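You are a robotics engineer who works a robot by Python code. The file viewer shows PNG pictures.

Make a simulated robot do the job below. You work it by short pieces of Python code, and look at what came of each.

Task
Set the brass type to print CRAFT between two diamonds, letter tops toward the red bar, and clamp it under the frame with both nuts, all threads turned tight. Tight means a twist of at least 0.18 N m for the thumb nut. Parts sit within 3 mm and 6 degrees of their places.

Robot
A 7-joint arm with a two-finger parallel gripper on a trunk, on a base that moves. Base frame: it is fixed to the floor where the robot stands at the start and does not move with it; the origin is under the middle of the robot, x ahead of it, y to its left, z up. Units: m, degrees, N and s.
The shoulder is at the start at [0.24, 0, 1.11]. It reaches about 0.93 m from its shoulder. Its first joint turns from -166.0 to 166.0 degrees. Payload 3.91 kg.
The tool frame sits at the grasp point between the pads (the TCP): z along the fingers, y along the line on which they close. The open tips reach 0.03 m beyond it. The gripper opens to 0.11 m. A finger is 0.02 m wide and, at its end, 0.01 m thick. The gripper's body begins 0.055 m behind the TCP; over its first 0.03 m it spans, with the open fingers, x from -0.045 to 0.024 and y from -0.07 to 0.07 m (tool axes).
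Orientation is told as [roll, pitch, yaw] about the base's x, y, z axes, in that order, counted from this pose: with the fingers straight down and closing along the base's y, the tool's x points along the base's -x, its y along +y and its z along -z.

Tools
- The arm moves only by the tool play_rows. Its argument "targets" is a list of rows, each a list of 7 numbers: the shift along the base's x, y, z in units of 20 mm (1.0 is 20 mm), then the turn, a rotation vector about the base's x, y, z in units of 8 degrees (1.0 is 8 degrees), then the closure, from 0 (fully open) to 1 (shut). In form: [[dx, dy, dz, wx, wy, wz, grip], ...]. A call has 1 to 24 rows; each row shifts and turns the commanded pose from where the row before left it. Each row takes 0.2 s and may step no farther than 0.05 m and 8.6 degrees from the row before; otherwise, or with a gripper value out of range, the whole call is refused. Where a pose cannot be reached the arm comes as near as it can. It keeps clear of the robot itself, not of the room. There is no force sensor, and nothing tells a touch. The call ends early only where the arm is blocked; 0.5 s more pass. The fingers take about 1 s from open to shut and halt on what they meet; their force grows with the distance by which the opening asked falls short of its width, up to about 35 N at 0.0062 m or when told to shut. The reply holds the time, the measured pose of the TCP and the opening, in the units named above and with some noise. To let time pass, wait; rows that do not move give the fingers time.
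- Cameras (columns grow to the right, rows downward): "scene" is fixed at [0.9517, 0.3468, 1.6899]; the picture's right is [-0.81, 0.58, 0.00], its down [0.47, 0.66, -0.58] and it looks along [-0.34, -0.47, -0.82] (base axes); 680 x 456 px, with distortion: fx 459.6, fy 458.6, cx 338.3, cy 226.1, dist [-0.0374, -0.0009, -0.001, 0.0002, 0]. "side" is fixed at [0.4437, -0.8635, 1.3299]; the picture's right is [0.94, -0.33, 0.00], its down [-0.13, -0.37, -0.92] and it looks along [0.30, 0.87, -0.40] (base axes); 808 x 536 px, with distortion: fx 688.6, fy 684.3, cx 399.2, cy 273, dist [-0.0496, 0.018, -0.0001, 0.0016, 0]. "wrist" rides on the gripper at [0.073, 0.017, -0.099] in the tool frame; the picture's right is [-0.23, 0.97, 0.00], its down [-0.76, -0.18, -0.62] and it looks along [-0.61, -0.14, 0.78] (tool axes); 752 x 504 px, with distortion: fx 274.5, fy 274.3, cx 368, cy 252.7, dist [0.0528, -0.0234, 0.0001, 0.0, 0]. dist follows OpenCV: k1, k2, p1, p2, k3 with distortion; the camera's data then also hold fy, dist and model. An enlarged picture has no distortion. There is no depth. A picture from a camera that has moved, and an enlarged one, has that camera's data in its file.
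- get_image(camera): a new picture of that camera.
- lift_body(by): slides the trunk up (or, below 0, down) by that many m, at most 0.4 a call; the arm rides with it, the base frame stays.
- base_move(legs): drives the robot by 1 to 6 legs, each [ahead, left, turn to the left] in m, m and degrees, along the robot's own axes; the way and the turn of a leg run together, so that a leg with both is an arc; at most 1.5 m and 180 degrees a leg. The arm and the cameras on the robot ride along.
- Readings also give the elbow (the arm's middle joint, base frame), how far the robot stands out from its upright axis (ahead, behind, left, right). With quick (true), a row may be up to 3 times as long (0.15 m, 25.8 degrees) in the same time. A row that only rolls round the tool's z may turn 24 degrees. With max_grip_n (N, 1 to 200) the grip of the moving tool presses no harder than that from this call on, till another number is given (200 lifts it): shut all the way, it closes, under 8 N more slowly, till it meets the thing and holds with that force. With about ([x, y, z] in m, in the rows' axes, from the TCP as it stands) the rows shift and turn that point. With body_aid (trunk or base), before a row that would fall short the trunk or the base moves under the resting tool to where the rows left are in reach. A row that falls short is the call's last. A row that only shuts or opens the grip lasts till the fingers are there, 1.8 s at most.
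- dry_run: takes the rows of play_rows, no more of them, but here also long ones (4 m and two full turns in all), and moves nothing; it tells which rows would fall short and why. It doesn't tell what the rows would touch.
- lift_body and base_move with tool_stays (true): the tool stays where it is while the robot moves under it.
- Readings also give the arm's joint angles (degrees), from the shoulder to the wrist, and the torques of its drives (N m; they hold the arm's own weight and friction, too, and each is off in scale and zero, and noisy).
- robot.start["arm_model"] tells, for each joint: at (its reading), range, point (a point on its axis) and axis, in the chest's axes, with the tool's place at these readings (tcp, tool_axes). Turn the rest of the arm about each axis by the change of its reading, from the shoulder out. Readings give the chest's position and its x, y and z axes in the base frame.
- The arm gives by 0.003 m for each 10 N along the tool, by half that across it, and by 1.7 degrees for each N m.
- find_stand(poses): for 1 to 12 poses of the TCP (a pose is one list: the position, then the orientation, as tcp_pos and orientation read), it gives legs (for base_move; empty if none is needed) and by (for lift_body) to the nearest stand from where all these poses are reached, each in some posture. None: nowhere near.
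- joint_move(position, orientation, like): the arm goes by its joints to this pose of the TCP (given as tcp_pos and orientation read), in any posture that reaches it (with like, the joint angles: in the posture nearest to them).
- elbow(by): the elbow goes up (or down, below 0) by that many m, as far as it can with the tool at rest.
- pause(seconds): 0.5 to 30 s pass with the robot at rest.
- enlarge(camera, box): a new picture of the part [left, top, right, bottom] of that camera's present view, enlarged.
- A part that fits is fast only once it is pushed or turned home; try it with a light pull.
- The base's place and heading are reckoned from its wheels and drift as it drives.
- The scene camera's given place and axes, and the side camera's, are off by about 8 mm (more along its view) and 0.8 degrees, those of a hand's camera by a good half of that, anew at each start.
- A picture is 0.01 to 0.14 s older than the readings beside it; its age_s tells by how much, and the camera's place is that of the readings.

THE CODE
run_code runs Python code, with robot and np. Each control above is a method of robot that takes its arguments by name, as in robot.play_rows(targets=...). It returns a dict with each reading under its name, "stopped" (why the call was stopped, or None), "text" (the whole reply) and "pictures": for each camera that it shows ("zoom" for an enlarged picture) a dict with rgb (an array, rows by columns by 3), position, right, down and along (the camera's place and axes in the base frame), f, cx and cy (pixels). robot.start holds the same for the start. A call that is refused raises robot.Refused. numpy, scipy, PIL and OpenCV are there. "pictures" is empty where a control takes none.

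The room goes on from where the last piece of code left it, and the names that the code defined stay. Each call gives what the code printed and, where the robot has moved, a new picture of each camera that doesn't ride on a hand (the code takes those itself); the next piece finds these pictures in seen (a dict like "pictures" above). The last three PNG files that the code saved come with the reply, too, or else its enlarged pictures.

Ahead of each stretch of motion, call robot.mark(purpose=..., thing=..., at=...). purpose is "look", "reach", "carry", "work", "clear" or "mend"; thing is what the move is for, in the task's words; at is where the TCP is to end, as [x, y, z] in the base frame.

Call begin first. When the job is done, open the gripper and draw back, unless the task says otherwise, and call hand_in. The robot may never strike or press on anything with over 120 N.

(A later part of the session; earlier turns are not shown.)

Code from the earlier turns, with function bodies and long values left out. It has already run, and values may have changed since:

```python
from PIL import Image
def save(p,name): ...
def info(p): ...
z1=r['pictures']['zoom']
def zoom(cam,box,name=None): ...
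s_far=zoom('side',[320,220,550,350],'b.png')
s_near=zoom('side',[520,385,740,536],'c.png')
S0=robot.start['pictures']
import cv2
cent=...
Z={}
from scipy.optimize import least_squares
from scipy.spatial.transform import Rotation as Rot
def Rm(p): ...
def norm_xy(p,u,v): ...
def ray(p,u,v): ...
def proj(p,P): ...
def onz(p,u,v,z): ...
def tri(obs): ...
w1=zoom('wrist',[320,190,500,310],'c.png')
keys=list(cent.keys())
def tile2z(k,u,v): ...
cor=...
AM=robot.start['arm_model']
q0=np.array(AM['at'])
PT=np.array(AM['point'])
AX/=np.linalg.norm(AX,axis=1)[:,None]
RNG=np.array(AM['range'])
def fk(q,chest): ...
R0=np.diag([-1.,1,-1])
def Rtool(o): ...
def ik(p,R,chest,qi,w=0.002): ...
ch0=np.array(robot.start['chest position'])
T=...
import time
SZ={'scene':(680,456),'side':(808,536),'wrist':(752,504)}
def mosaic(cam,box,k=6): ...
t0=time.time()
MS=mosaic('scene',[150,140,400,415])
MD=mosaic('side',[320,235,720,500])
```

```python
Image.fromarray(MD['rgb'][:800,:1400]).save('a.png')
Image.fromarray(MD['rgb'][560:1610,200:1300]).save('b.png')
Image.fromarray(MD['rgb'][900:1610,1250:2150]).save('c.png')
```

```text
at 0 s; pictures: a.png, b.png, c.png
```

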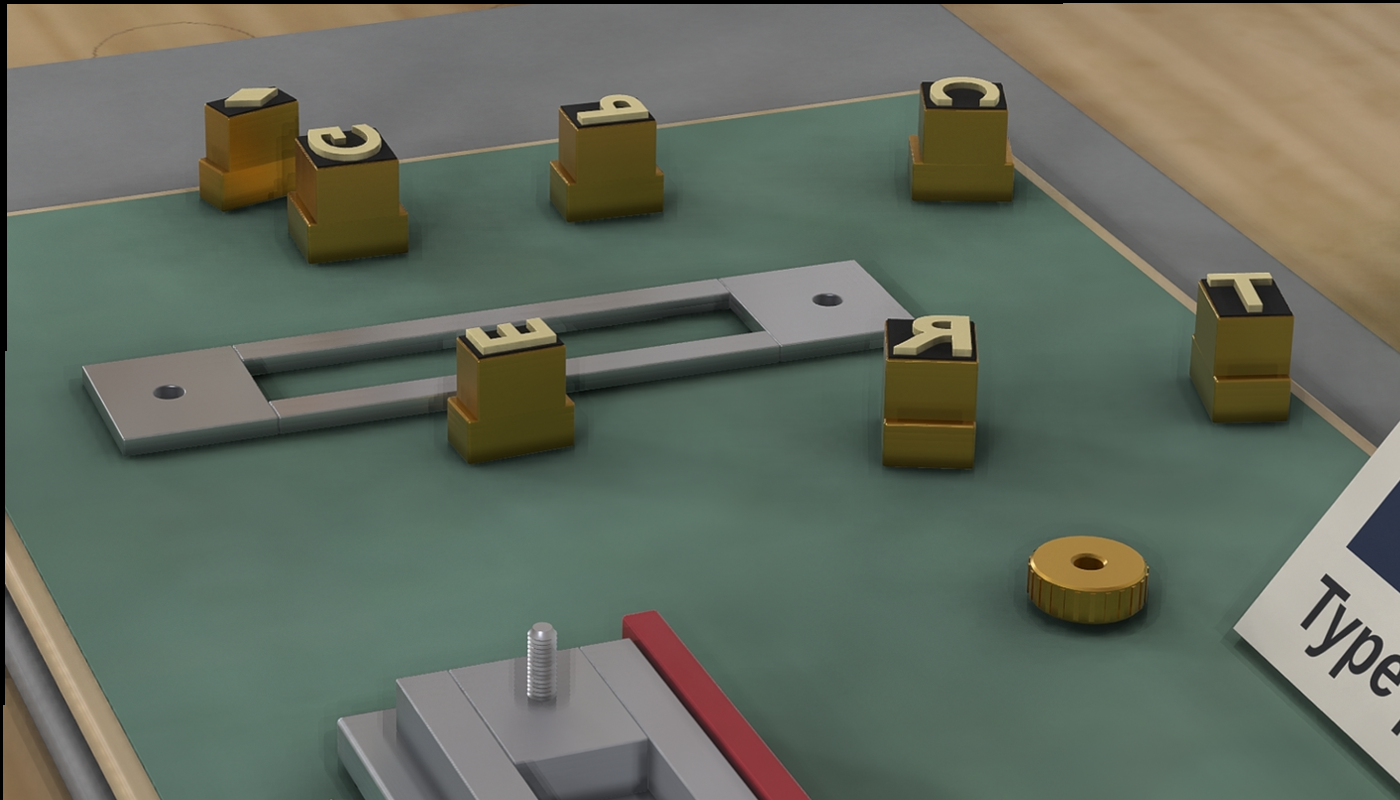

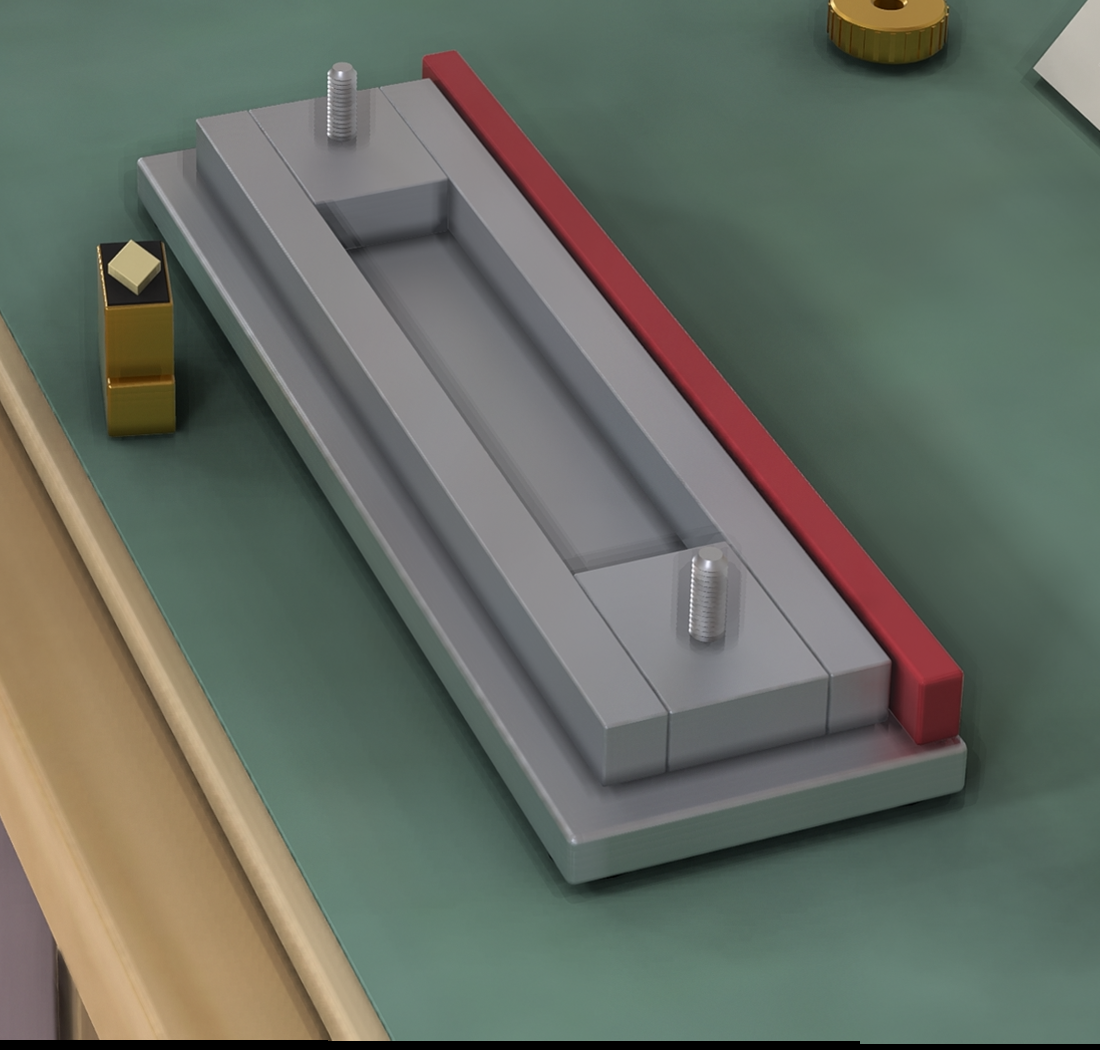

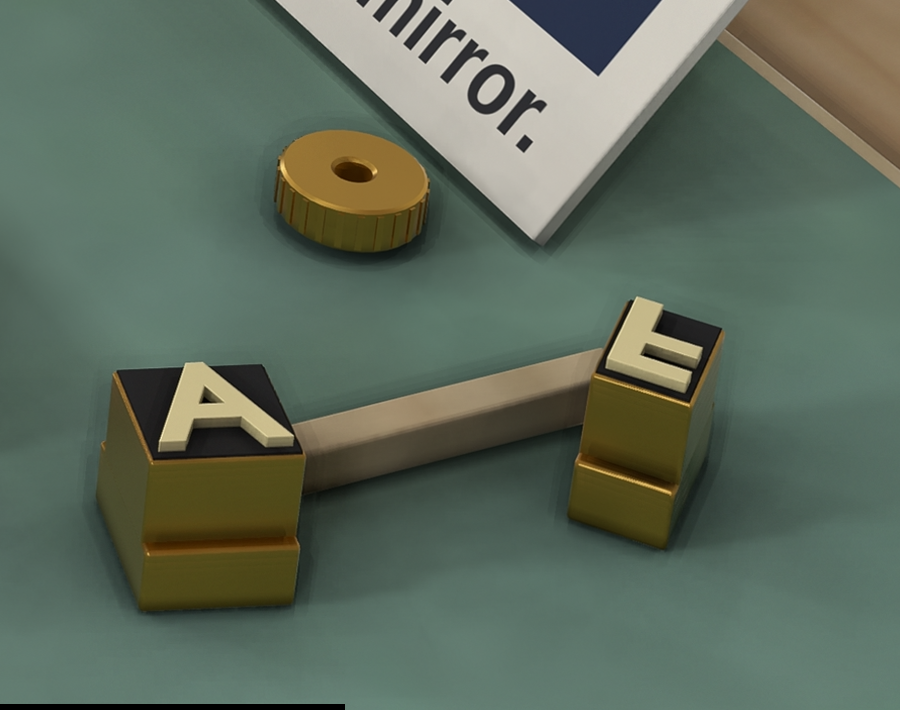

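```python
from scipy.ndimage import map_coordinates, gaussian_filter
P=dict(zm=0.881,bd=0.022,fd=0.026,fh=0.011,ph=0.027,
 H_x=0.6995,H_y=-0.2545,H_a=0.,H_zb=0.012,H_zt=0.023,H_sl=0.131,H_sw=0.0285,H_bl=0.211,H_bw=0.051,H_pl=0.231,H_pw=0.071,H_px=0.,H_sd=0.178,H_sr=0.003,H_sh=0.016,H_r0=0.0275,H_r1=0.0355,H_rl=0.226,H_rz=0.024,
 Fr_x=0.7655,Fr_y=0.0365,Fr_a=-91.5,Fr_l=0.211,Fr_w=0.044,Fr_t=0.004,Fr_sl=0.131,Fr_sw=0.024,Fr_hr=0.0037,
 N_r=0.012,N_z0=0.002,N_z1=0.010,N_hr=0.0033,n1_x=0.8415,n1_y=-0.338,n2_x=0.845,n2_y=-0.130)
init={'A':(.7656,-.4047,73,.0246),'F':(.8432,-.4158,-137,.015),'D1':(.6415,-.2067,74,.012),'R':(.8475,-.043,65.5,.0217),'T':(.9316,-.0473,72,.0184),'C':(.9265,.0993,157,.0195),'D2':(.7394,.1632,15,.012),'E':(.7518,-.0084,3,.0132),'P':(.8285,.1213,-5,.0163),'G':(.7534,.1222,176.5,.0227)}
for k,(x,y,a,w_) in init.items(): P[k+'_x']=x;P[k+'_y']=y;P[k+'_a']=a;P[k+'_w']=w_
LET=list(init)
for c in ('scene','side','wrist'):
    for s in ('tx','ty','tz','rx','ry','rz'): P[c+'_'+s]=0.
def Rz(a): a=np.radians(a); return np.array([[np.cos(a),-np.sin(a),0],[np.sin(a),np.cos(a),0],[0,0,1]])
def loop(v): v=np.array(v,float); return np.stack([v,np.roll(v,-1,0)],1)
def rect(x0,x1,y0,y1,z): return loop([(x0,y0,z),(x1,y0,z),(x1,y1,z),(x0,y1,z)])
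def verts(x0,x1,y0,y1,z0,z1): return np.array([[(x,y,z0),(x,y,z1)] for x,y in [(x0,y0),(x1,y0),(x1,y1),(x0,y1)]])
def circ(x,y,z,r,n=32):
    a=np.arange(n)*2*np.pi/n; r=r*(1+(np.pi/n)**2/3); return loop(np.stack([x+r*np.cos(a),y+r*np.sin(a),z+0*a],1))
def sil(x,y,z0,z1,r,cam):
    d=np.array([x-cam[0],y-cam[1]]);L=np.linalg.norm(d);d/=L;n=np.array([-d[1],d[0]]); s_=min(r/L,.9);c_=np.sqrt(1-s_*s_)
    return np.array([[(*(np.array([x,y])+r*(s*n*c_-d*s_)),z0),(*(np.array([x,y])+r*(s*n*c_-d*s_)),z1)] for s in(-1,1)])
def shape(P,k,cam):
    "segments and occluders in the object's frame (x: letter top / across the row)"
    if k in LET:
        b,f,h,H,w=P['bd']/2,P['fd']/2,P['fh'],P['ph'],P[k+'_w']/2
        pr=[(-f,0),(f,0),(f,h),(b,h),(b,H),(-b,H),(-b,h),(-f,h)]
        S=[loop([(x,s*w,z) for x,z in pr]) for s in(-1,1)]+[np.array([[(x,-w,z),(x,w,z)] for x,z in pr])]
        return np.concatenate(S),[('b',-f,f,-w,w,0,h),('b',-b,b,-w,w,0,H),('b',-b*.85,b*.85,-w*.95,w*.95,H-.001,H+.002)]
    if k=='H':
        zb,zt=P['H_zb'],P['H_zt']; sl,sw,bl,bw,pl,pw=[P['H_'+s]/2 for s in('sl','sw','bl','bw','pl','pw')]; px=P['H_px']; sd=P['H_sd']/2; sr=P['H_sr']; sh=P['H_sh']; rl=P['H_rl']/2
        S=[rect(-sw,sw,-sl,sl,zt),rect(-bw,bw,-bl,bl,zt),verts(-bw,bw,-bl,bl,zb,zt),rect(-bw,bw,-bl,bl,zb),rect(-sw,sw,-sl,sl,zb),rect(px-pw,px+pw,-pl,pl,zb),rect(P['H_r0'],P['H_r1'],-rl,rl,P['H_rz'])]
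        for s in(-1,1): S+=[sil(0,s*sd,zt+.001,zt+sh-.002,sr,cam)]
        O=[('b',px-pw,px+pw,-pl,pl,0,zb),('b',-bw,-sw,-bl,bl,zb,zt),('b',sw,bw,-bl,bl,zb,zt),('b',-bw,bw,sl,bl,zb,zt),('b',-bw,bw,-bl,-sl,zb,zt),('b',P['H_r0'],P['H_r1'],-rl,rl,zb,P['H_rz']),('c',0,sd,sr,zt,zt+sh),('c',0,-sd,sr,zt,zt+sh)]
        return np.concatenate(S),O
    if k=='Fr':
        l,w,sl,sw=[P['Fr_'+s]/2 for s in('l','w','sl','sw')];t=P['Fr_t'];sd=P['H_sd']/2
        S=[rect(-w,w,-l,l,t),rect(-sw,sw,-sl,sl,t),rect(-w,w,-l,l,0),rect(-sw,sw,-sl,sl,0),circ(0,sd,t,P['Fr_hr'],16),circ(0,-sd,t,P['Fr_hr'],16)]
        return np.concatenate(S),[('b',-w,-sw,-l,l,0,t),('b',sw,w,-l,l,0,t),('b',-w,w,sl,l,0,t),('b',-w,w,-l,-sl,0,t)]
    if k in('n1','n2'):
        r=P['N_r']
        S=[circ(0,0,P['N_z1'],r-P.get('N_c',.0004)),circ(0,0,P['N_z1'],P['N_hr'],16),circ(0,0,P['N_z0'],r-P.get('N_c',.0004)),sil(0,0,P['N_z0']+.001,P['N_z1']-.001,r,cam)]
        return np.concatenate(S),[('c',0,0,r-P.get('N_c',.0004),P['N_z0'],P['N_z1'])]
def opose(P,k,inst):
    "inst: name of the pose (defaults to the object's own name)"
    R=Rz(P.get(inst+'_a',0.))
    if inst+'_rx' in P: R=R@Rot.from_euler('xy',[P[inst+'_rx'],P[inst+'_ry']],degrees=True).as_matrix()
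    return R,np.array([P[inst+'_x'],P[inst+'_y'],P['zm']+P.get(inst+'_z',0.)])
def campose(P,v):
    c=v['cam']; R=Rm(v); t=np.array(v['position'],float)
    d=np.array([P[c+'_t'+s] for s in 'xyz']); r=np.radians([P[c+'_r'+s] for s in 'xyz'])
    t=t+R.T@d; R=Rot.from_rotvec(r).as_matrix().T@R
    n=v.get('id')
    if n and n+'_tx' in P:
        c0=v['tcp']; Q=Rot.from_rotvec(np.radians([P[n+'_r'+s] for s in 'xyz'])).as_matrix()
        t=c0+Q@(t-c0)+np.array([P[n+'_t'+s] for s in 'xyz']); R=R@Q.T
    return R,t
def cal(v,P_=None):
    R,t=campose(P_ or P,v); o={k:v[k] for k in('f','cx','cy','rgb','fy','dist') if k in v}; o.update(position=t,right=R[0],down=R[1],along=R[2]); return o
def pj(v,R,t,X):
    c=(X-t)@R.T; return np.stack([v['cx']+v['f']*c[...,0]/c[...,2],v['cy']+v['f']*c[...,1]/c[...,2]],-1)
def wsegs(P,k,inst,camt):
    R,t=opose(P,k,inst); S,O=shape(P,k,R.T@(camt-t)); return S@R.T+t,(R,t,O)
def hidden(X,c,occ,eps=0.00012):
    hid=np.zeros(len(X),bool)
    for R,t,O in occ:
        x=(X-t)@R; d=(c-t)@R-x; d=np.where(abs(d)<1e-12,1e-12,d)
        for o in O:
            if o[0]=='b':
                lo=np.array(o[1::2])+eps;hi=np.array(o[2::2])-eps
                a=(lo-x)/d;b=(hi-x)/d; t0=np.minimum(a,b).max(1);t1=np.maximum(a,b).min(1)
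            else:
                _,cx_,cy_,r,z0,z1=o; r-=eps; p=x[:,:2]-[cx_,cy_];dd=d[:,:2]
                A=(dd**2).sum(1);B=(p*dd).sum(1);C=(p**2).sum(1)-r*r;D=B*B-A*C;s=np.sqrt(np.maximum(D,0))
                a=(z0+eps-x[:,2])/d[:,2];b=(z1-eps-x[:,2])/d[:,2]
                t0=np.maximum((-B-s)/A,np.minimum(a,b));t1=np.where(D>0,np.minimum((-B+s)/A,np.maximum(a,b)),-9)
            hid|=(t1>np.maximum(t0,0))&(t0<1)
    return hid
def samples(P,v,step=0.001):
    Rc,tc=campose(P,v); W={k:wsegs(P,k,i,tc) for k,i in v['objs'].items()}
    occ=[w[1] for w in W.values()]+v.get('occ',[]); out={}
    for k,(S,_) in W.items():
        if k in v.get('skip',()): continue
        L=np.linalg.norm(S[:,1]-S[:,0],axis=1); I=[];Tt=[]
        for i,l in enumerate(L):
            n=int(max(1,min(l/step,60))); m=min(.5,.0008/max(l,1e-9)) if l>.0028 else .5
            tt=np.linspace(m,1-m,n) if n>1 else [.5]
            I+=[i]*len(tt);Tt+=list(tt)
        I=np.array(I);Tt=np.array(Tt); X=S[I,0]+(S[I,1]-S[I,0])*Tt[:,None]
        ok=~hidden(X,tc,occ)&(((X-tc)@Rc[2])>.03)
        u=pj(v,Rc,tc,X); h,w=v['rgb'].shape[:2]; ok&=(u[:,0]>12)&(u[:,0]<w-12)&(u[:,1]>12)&(u[:,1]<h-12)
        e=S[I,1]-S[I,0]; e/=np.linalg.norm(e,axis=1)[:,None]
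        d=pj(v,Rc,tc,X+e*1e-4)-u; d/=np.linalg.norm(d,axis=1)[:,None]+1e-12
        ppm=v['f']/((X-tc)@Rc[2])/1000
        out[k]=(I[ok],Tt[ok],u[ok],d[ok],ppm[ok])
    return out
def match(P,v,rng_mm,thr=3.):
    if 'sm' not in v: v['sm']=[gaussian_filter(np.sqrt(v['rgb'][...,c].astype(np.float32))*16,v.get('blur',.9)) for c in range(3)]
    res={}
    for k,(I,Tt,u,d,ppm) in samples(P,v).items():
        if len(I)==0: continue
        n=np.stack([-d[:,1],d[:,0]],1); rp=np.maximum(rng_mm*ppm,2.5); N=int(rp.max()*2)+3
        s=np.arange(-N,N+1)*.5; prof=0
        for a in(-2,0,2):
            q=u[:,None]+n[:,None]*s[None,:,None]+d[:,None]*a
            prof=prof+np.stack([map_coordinates(c,[q[...,1],q[...,0]],order=1,mode='nearest') for c in v['sm']],-1)/3
        g=np.linalg.norm(prof[:,2:]-prof[:,:-2],axis=-1); ss=s[1:-1]
        pk=np.zeros_like(g,bool); pk[:,1:-1]=(g[:,1:-1]>=g[:,2:])&(g[:,1:-1]>g[:,:-2])
        sc=np.where(pk&(abs(ss)[None]<=rp[:,None]),np.sqrt(g)*np.exp(-.5*(ss[None]/rp[:,None])**2),0)
        j=sc.argmax(1).clip(1,len(ss)-2); r_=np.arange(len(j)); a,b,c=g[r_,j-1],g[r_,j],g[r_,j+1]
        off=ss[j]+.5*np.clip(.5*(a-c)/np.minimum(a-2*b+c,-1e-6),-1,1)
        ok=(sc.max(1)>0)&(b>thr)
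        if 'mask' in v: ok&=v['mask'][u[:,1].astype(int),u[:,0].astype(int)]
        res[k]=(I[ok],Tt[ok],(u+n*off[:,None])[ok],n[ok],ppm[ok])
    return res
PRI={}
for c,st,sr in(('scene',.008,.8),('side',.008,.8),('wrist',.004,.45)):
    for s in 'xyz': PRI[c+'_t'+s]=(0,st);PRI[c+'_r'+s]=(0,sr)
def isang(n): return n.endswith(('_a','_rx','_ry','_rz'))
def fit(P,views,free,rngs=(3,2,1,.6),sig=.15,extra=None,verbose=True):
    P=dict(P); sc=np.array([.1 if isang(n) else 1e-4 for n in free])
    for rg in rngs:
        M=[match(P,v,rg) for v in views]; x0=np.array([P[n] for n in free]); sg=max(sig,rg/5)
        def vres(Q,v,m):
            Rc,tc=campose(Q,v); r=[np.zeros(0)]
            for k,(I,Tt,mm,n,ppm) in m.items():
                S,_=wsegs(Q,k,v['objs'][k],tc); X=S[I,0]+(S[I,1]-S[I,0])*Tt[:,None]
                r.append(((pj(v,Rc,tc,X)-mm)*n).sum(1)/ppm)
            return np.concatenate(r)
        def f(x):
            Q=dict(P);Q.update(zip(free,x))
            r=np.concatenate([vres(Q,v,m) for v,m in zip(views,M)])/sg
            pr=[(Q[n]-PRI[n][0])/PRI[n][1]*3 if n in PRI else (Q[n]-a)/s_/100 for n,a,s_ in zip(free,x0,sc)]
            if extra: pr=pr+list(3*np.array(extra(Q)))
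            return r,np.array(pr)
        x=x0.copy(); r,pr=f(x); J=np.zeros((len(r)+len(pr),len(x)))
        for i in range(len(x)):
            y=x.copy();y[i]+=sc[i]*.1; J[:,i]=(np.concatenate(f(y))-np.r_[r,pr])/.1
        rr=np.r_[r,pr]; dx=np.zeros(len(x))
        for it in range(12):
            e=rr+J@dx; w=np.ones(len(e)); w[:len(r)]=1/(1+e[:len(r)]**2)
            Hh=J.T@(J*w[:,None]); dx=-np.linalg.solve(Hh,J.T@(w*rr))
        x=x+dx*sc; P.update(zip(free,map(float,x))); r,_=f(x)
    if verbose: print('n',len(r),'median mm',round(np.median(abs(r))*sg,3))
    fit.sd=dict(zip(free,np.sqrt(np.diag(np.linalg.inv(Hh)))*sc*3))
    return P
def overlay(P,v,name=None,box=None,scale=1):
    im=v['rgb'].copy(); x0=y0=0
    if box is not None: x0,y0=box[:2]; im=im[box[1]:box[3],box[0]:box[2]]
    im=cv2.resize(im,None,fx=scale,fy=scale,interpolation=cv2.INTER_CUBIC)
    for k,(I,Tt,u,d,ppm) in samples(P,v).items():
        for p in u: cv2.circle(im,tuple((((p-[x0,y0]+.5)*scale-.5)*16).astype(int).tolist()),16,(255,0,255),-1,cv2.LINE_AA,4)
    if name: Image.fromarray(im).save(name)
    return im
ALL=LET+['H','Fr','n1','n2']
for v in(MS,MD): v['objs']={k:k for k in ALL}
camp=lambda c:[c+'_'+s for s in('tx','ty','tz','rx','ry','rz')]
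posep=lambda k:[k+'_x',k+'_y']+([k+'_a'] if k[0]!='n' else [])
t0=time.time()
P1=fit(P,[MS,MD],camp('scene')+camp('side')+['zm']+sum([posep(k) for k in ALL],[]),rngs=(4,3,2,1.5))
print(time.time()-t0)
overlay(P1,MS,'a.png',[0,100,1513,1650]); overlay(P1,MD,'b.png',[0,0,1400,1500])
```

```text
n 7978 median mm 0.305
6.928742408752441
at 0 s; pictures: a.png, b.png
```

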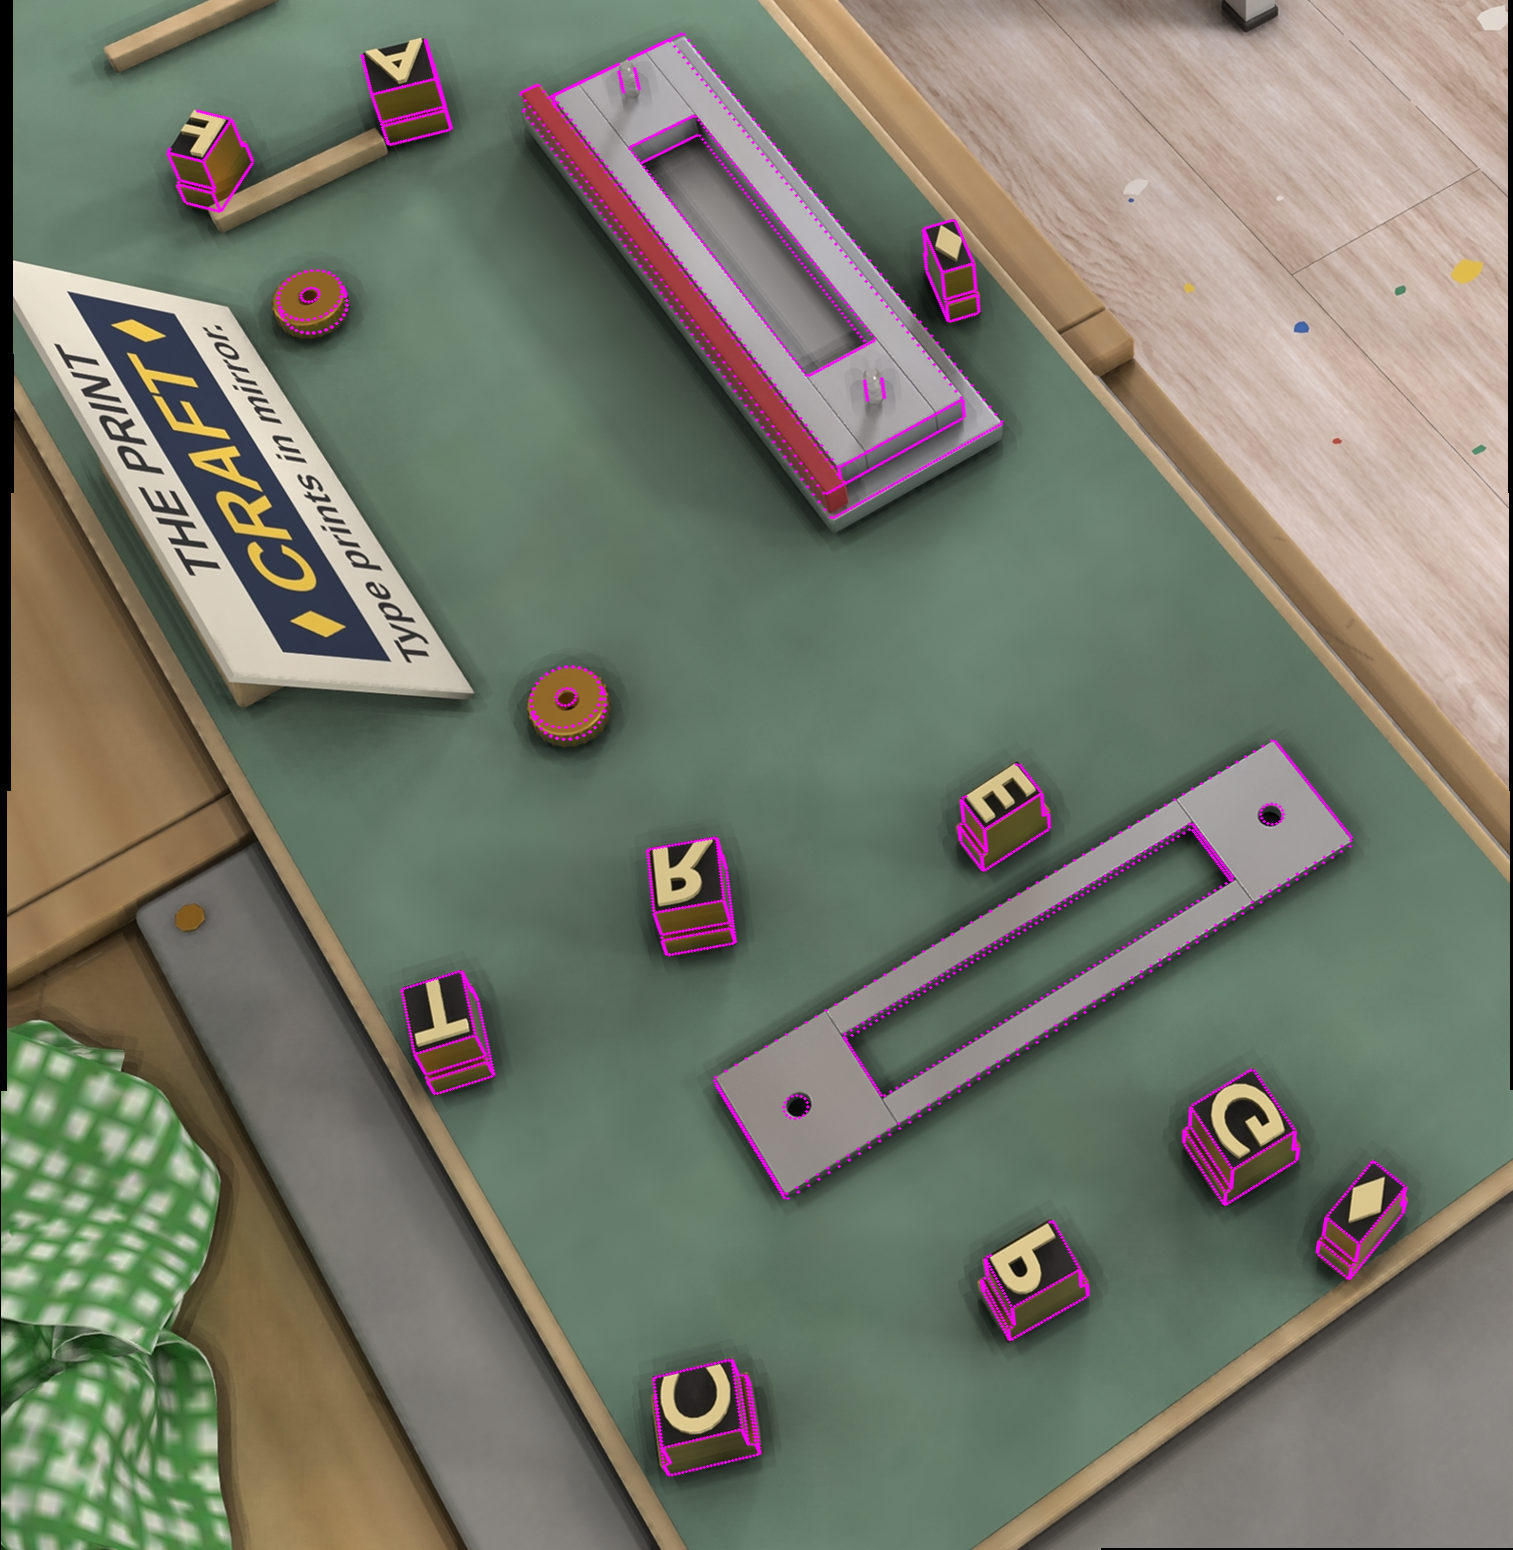

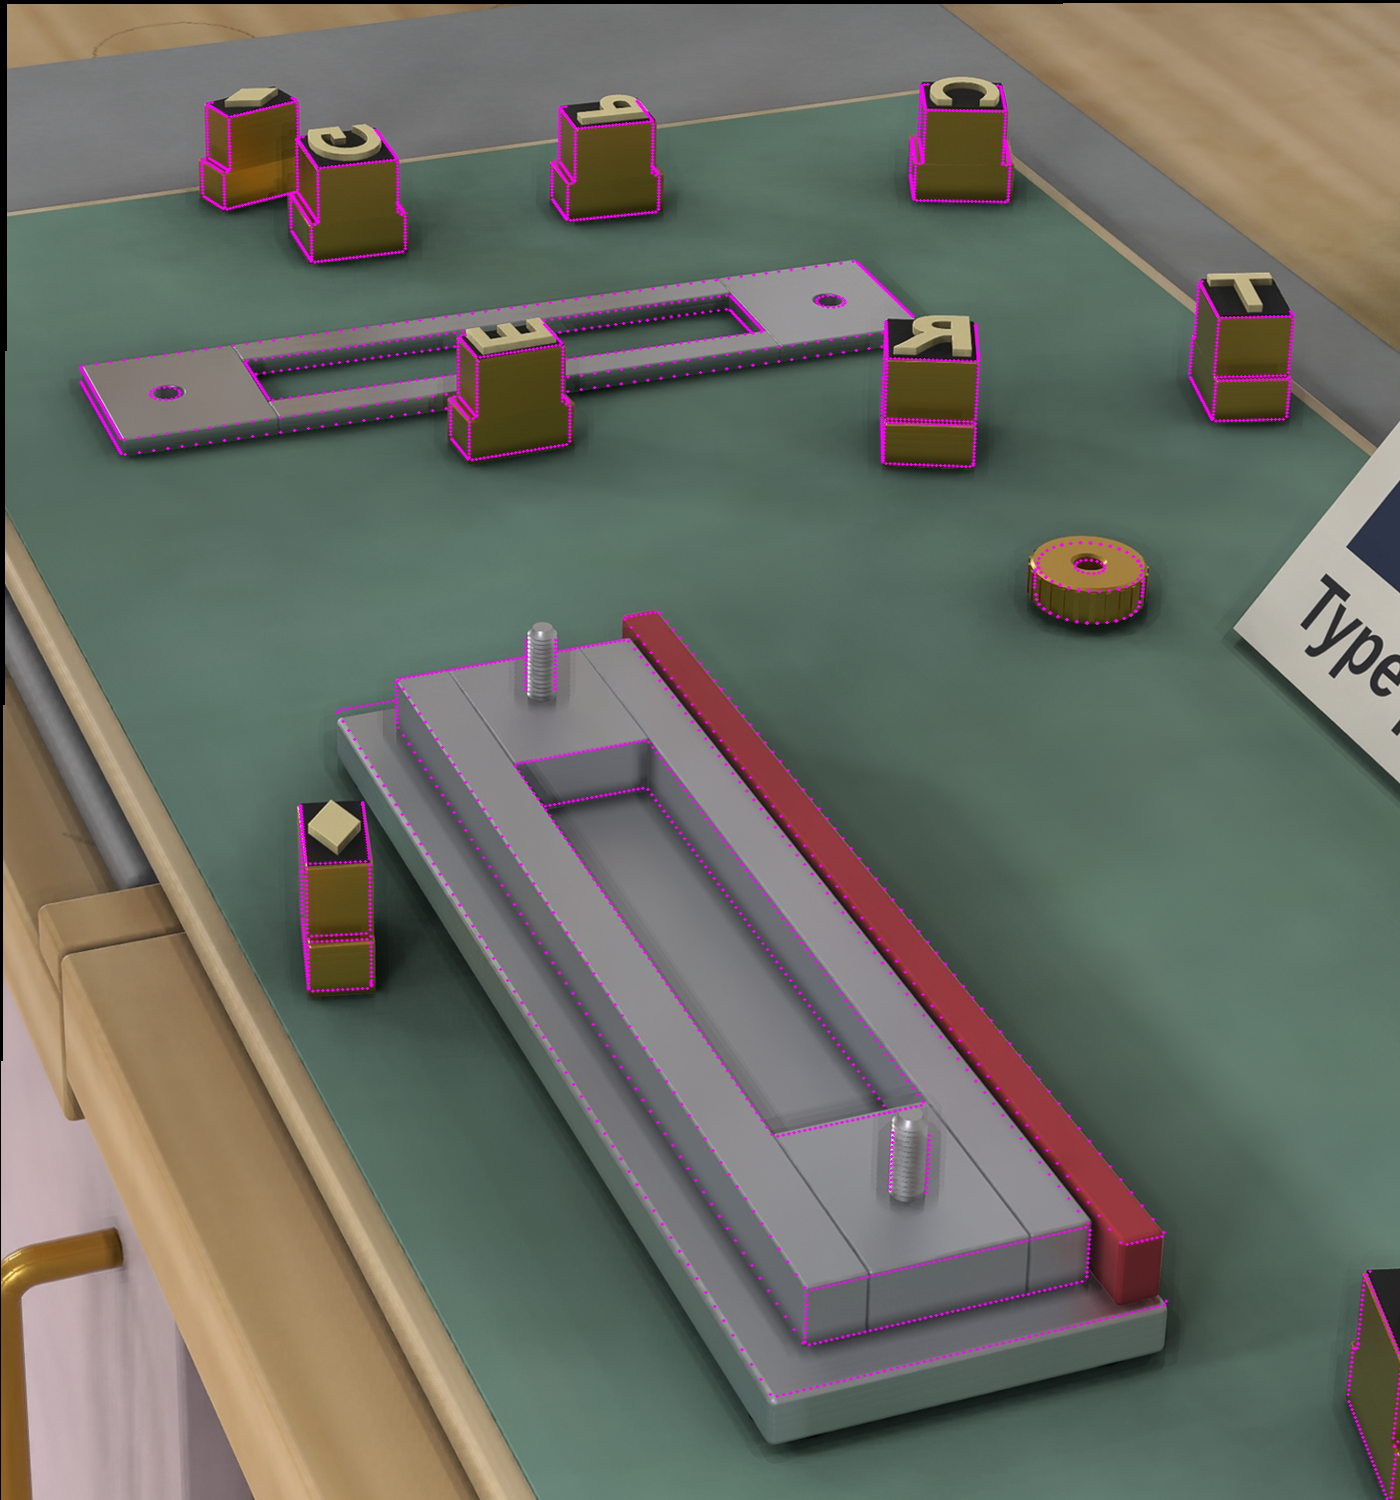

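```python
DIM=['bd','fd','fh','ph','H_zb','H_zt','H_sl','H_sw','H_bl','H_bw','H_pl','H_pw','H_sd','H_sr','H_r0','H_r1','H_rl','H_rz','Fr_l','Fr_w','Fr_t','Fr_sl','Fr_sw','Fr_hr','N_r','N_z0','N_z1','N_hr']+[k+'_w' for k in LET]
P1['N_r']=.013
FREE=camp('scene')+camp('side')+['zm']+sum([posep(k) for k in ALL],[])+DIM
P2=fit(P1,[MS,MD],FREE,rngs=(2,1.5,1.2,1,.8,.6,.6))
def show(P,names):
    print('; '.join(f"{n} {P[n]:.2f}" if isang(n) and n not in('H_rz',) else f"{n} {P[n]*1000:.2f}" for n in names))
show(P2,FREE)
overlay(P2,MS,'a.png',[450,100,1050,650],2); overlay(P2,MD,'b.png',[0,0,1400,1500])
```

```text
n 7901 median mm 0.092
scene_tx -0.09; scene_ty -1.04; scene_tz -1.05; scene_rx 0.08; scene_ry -0.34; scene_rz -0.33; side_tx -0.06; side_ty 1.24; side_tz 0.83; side_rx -0.11; side_ry 0.40; side_rz 0.19; zm 880.34; A_x 771.11; A_y -411.83; A_a 73.81; F_x 849.21; F_y -423.16; F_a -141.08; D1_x 645.36; D1_y -213.60; D1_a 76.30; R_x 850.73; R_y -47.54; R_a 66.32; T_x 935.32; T_y -50.96; T_a 73.48; C_x 928.76; C_y 96.16; C_a 158.17; D2_x 740.20; D2_y 158.82; D2_a 15.27; E_x 754.29; E_y -13.56; E_a 1.52; P_x 830.36; P_y 117.48; P_a -4.33; G_x 754.64; G_y 117.73; G_a 177.11; H_x 703.16; H_y -260.94; H_a -0.13; Fr_x 769.18; Fr_y 30.96; Fr_a -91.35; n1_x 846.63; n1_y -342.49; n2_x 849.35; n2_y -134.76; bd 22.83; fd 27.66; fh 11.71; ph 27.67; H_zb 12.33; H_zt 23.92; H_sl 131.15; H_sw 29.40; H_bl 212.12; H_bw 52.31; H_pl 234.48; H_pw 71.31; H_sd 177.71; H_sr 3.04; H_r0 26.04; H_r1 35.56; H_rl 228.29; H_rz 24.39; Fr_l 211.84; Fr_w 44.41; Fr_t 4.43; Fr_sl 133.20; Fr_sw 25.05; Fr_hr 3.75; N_r 13.50; N_z0 2.14; N_z1 10.12; N_hr 3.28; A_w 24.87; F_w 15.49; D1_w 12.83; R_w 21.73; T_w 18.73; C_w 19.96; D2_w 12.68; E_w 14.09; P_w 17.08; G_w 23.09
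at 0 s; pictures: a.png, b.png
```

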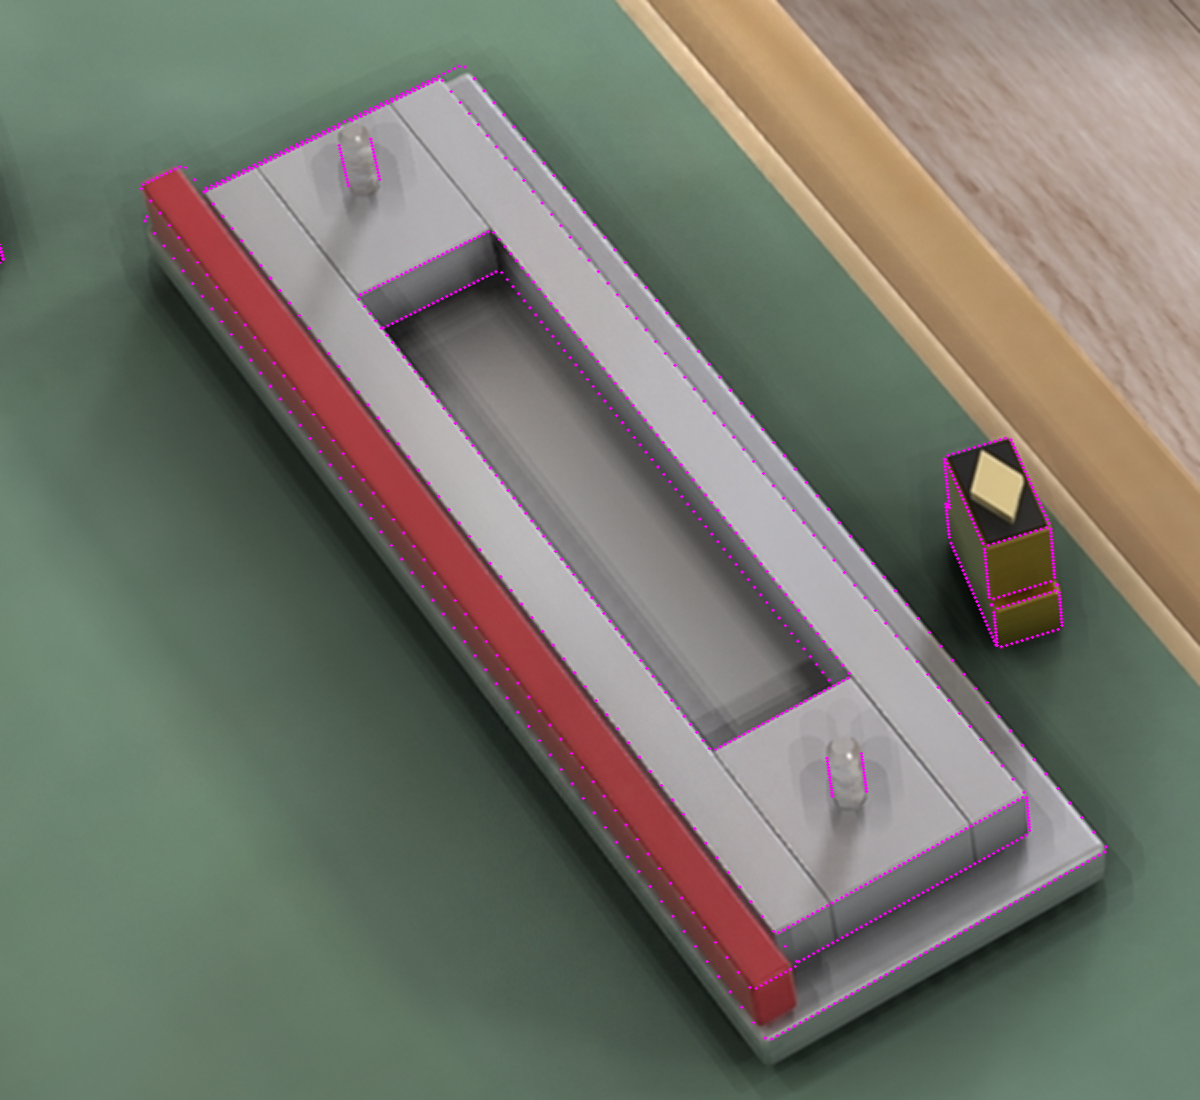

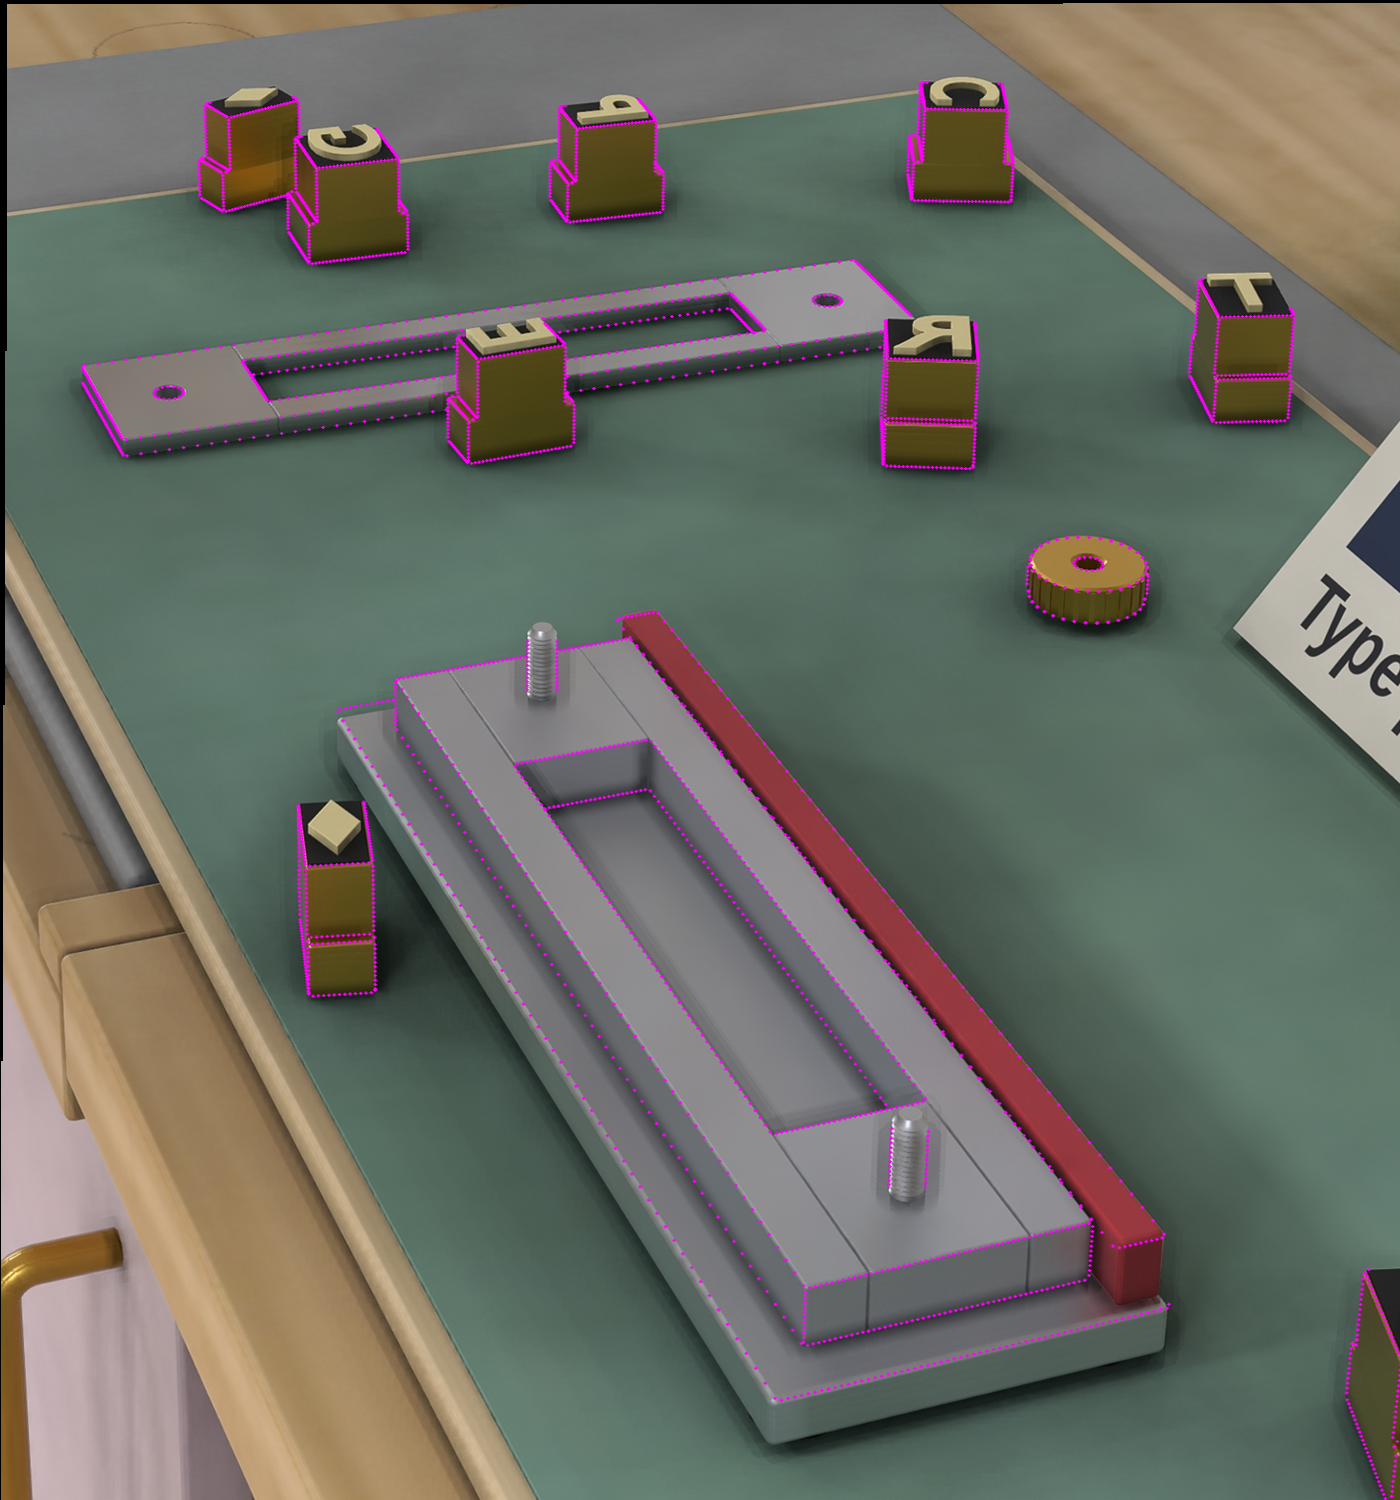

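```python
def brief(r):
    print({k:r[k] for k in('stopped','time','tcp_pos','orientation','gripper_width','joint angles','elbow','chest position','robot x, y, heading') if k in r})
robot.mark(purpose='reach',thing='first diamond',at=[0.74,0.159,0.928])
r=robot.base_move(legs=[[0.11,-0.08,0]]); brief(r)
rr=[robot.get_image(camera='wrist') for i in range(6)]
for r in rr: print(r['tcp_pos'] if 'tcp_pos' in r else r.keys(), r.get('orientation'), r['pictures']['wrist']['position'], r['pictures']['wrist']['along'])
print(rr[0]['text'])
save(rr[0]['pictures']['wrist'],'a.png')
```

```text
{'stopped': None, 'time': 1.6, 'tcp_pos': [0.5993, -0.0636, 1.2223], 'orientation': [0.0, -0.1, 0.1], 'gripper_width': 0.11, 'joint angles': [67.7, 111.1, -40.5, 124.2, -41.0, 112.6, -103.3], 'elbow': [0.5004, -0.3716, 1.2656], 'chest position': [0.2582, -0.0801, 1.1101], 'robot x, y, heading': [0.121, -0.0799, 0.2]}
dict_keys(['stopped', 'text', 'taken', 'pictures']) None [ 0.5259 -0.0464  1.3212] [ 0.6062 -0.1404 -0.7828]
dict_keys(['stopped', 'text', 'taken', 'pictures']) None [ 0.5259 -0.0464  1.3212] [ 0.6062 -0.1404 -0.7828]
dict_keys(['stopped', 'text', 'taken', 'pictures']) None [ 0.5259 -0.0464  1.3212] [ 0.6062 -0.1404 -0.7828]
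dict_keys(['stopped', 'text', 'taken', 'pictures']) None [ 0.5259 -0.0464  1.3212] [ 0.6062 -0.1404 -0.7828]
dict_keys(['stopped', 'text', 'taken', 'pictures']) None [ 0.5259 -0.0464  1.3212] [ 0.6062 -0.1404 -0.7828]
dict_keys(['stopped', 'text', 'taken', 'pictures']) None [ 0.5259 -0.0464  1.3212] [ 0.6062 -0.1404 -0.7828]
taken
at 2 s; pictures: scene, side, a.png
```

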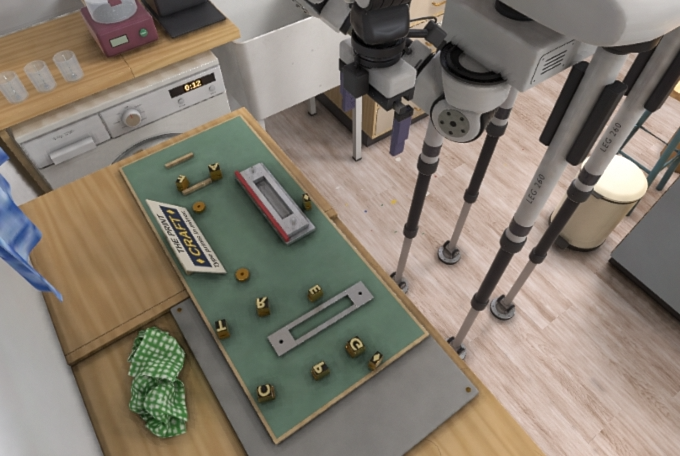

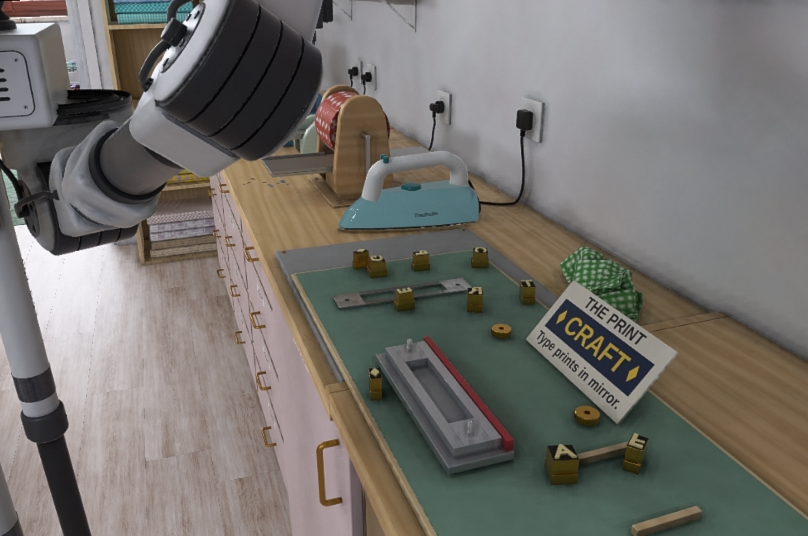

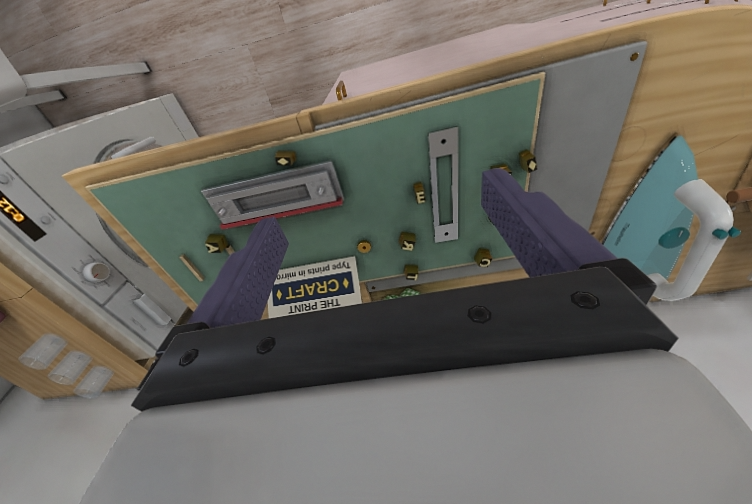

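```python
VIEWS=[]
last={'tcp_pos':[0.5993,-0.0636,1.2223],'orientation':[0,-0.1,0.1],'gripper_width':0.11}
def wview(box,objs,k=6,name=None):
    v=mosaic('wrist',box,k); v['objs']=dict(objs); v['id']='v%d'%len(VIEWS); v['tcp']=np.array(last['tcp_pos']); v['ori']=np.array(last['orientation']); v['gw']=last['gripper_width']
    VIEWS.append(v)
    for s in 'xyz': PRI[v['id']+'_t'+s]=(0,.0004); PRI[v['id']+'_r'+s]=(0,.1)
    if name: save(v,name)
    return v
V0=wview([190,115,550,285],{k:k for k in ALL},name='a.png'); print(V0['rgb'].shape,V0['n'],V0['sd'])
d=robot.dry_run(targets=[[7,11,-12,0,0,-75/8,0.6]]); print(d)
```

```text
(1014, 2148, 3) 12 [0. 0. 0.]
{'stopped': None, 'text': 'every row is in reach', 'every row is in reach': '', 'pictures': {}}
at 2 s; pictures: scene, side
```

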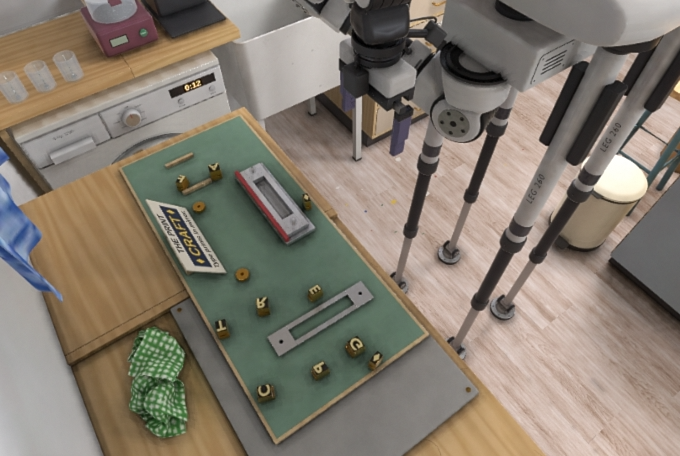

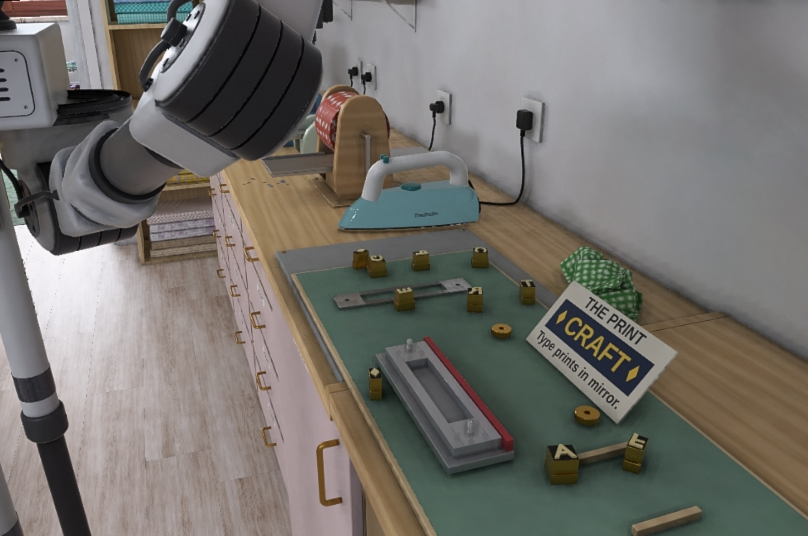

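```python
overlay(P2,V0,'a.png',[0,0,1100,1014]); overlay(P2,V0,'b.png',[1050,0,2148,1014])
```

```text
at 2 s; pictures: a.png, b.png
```

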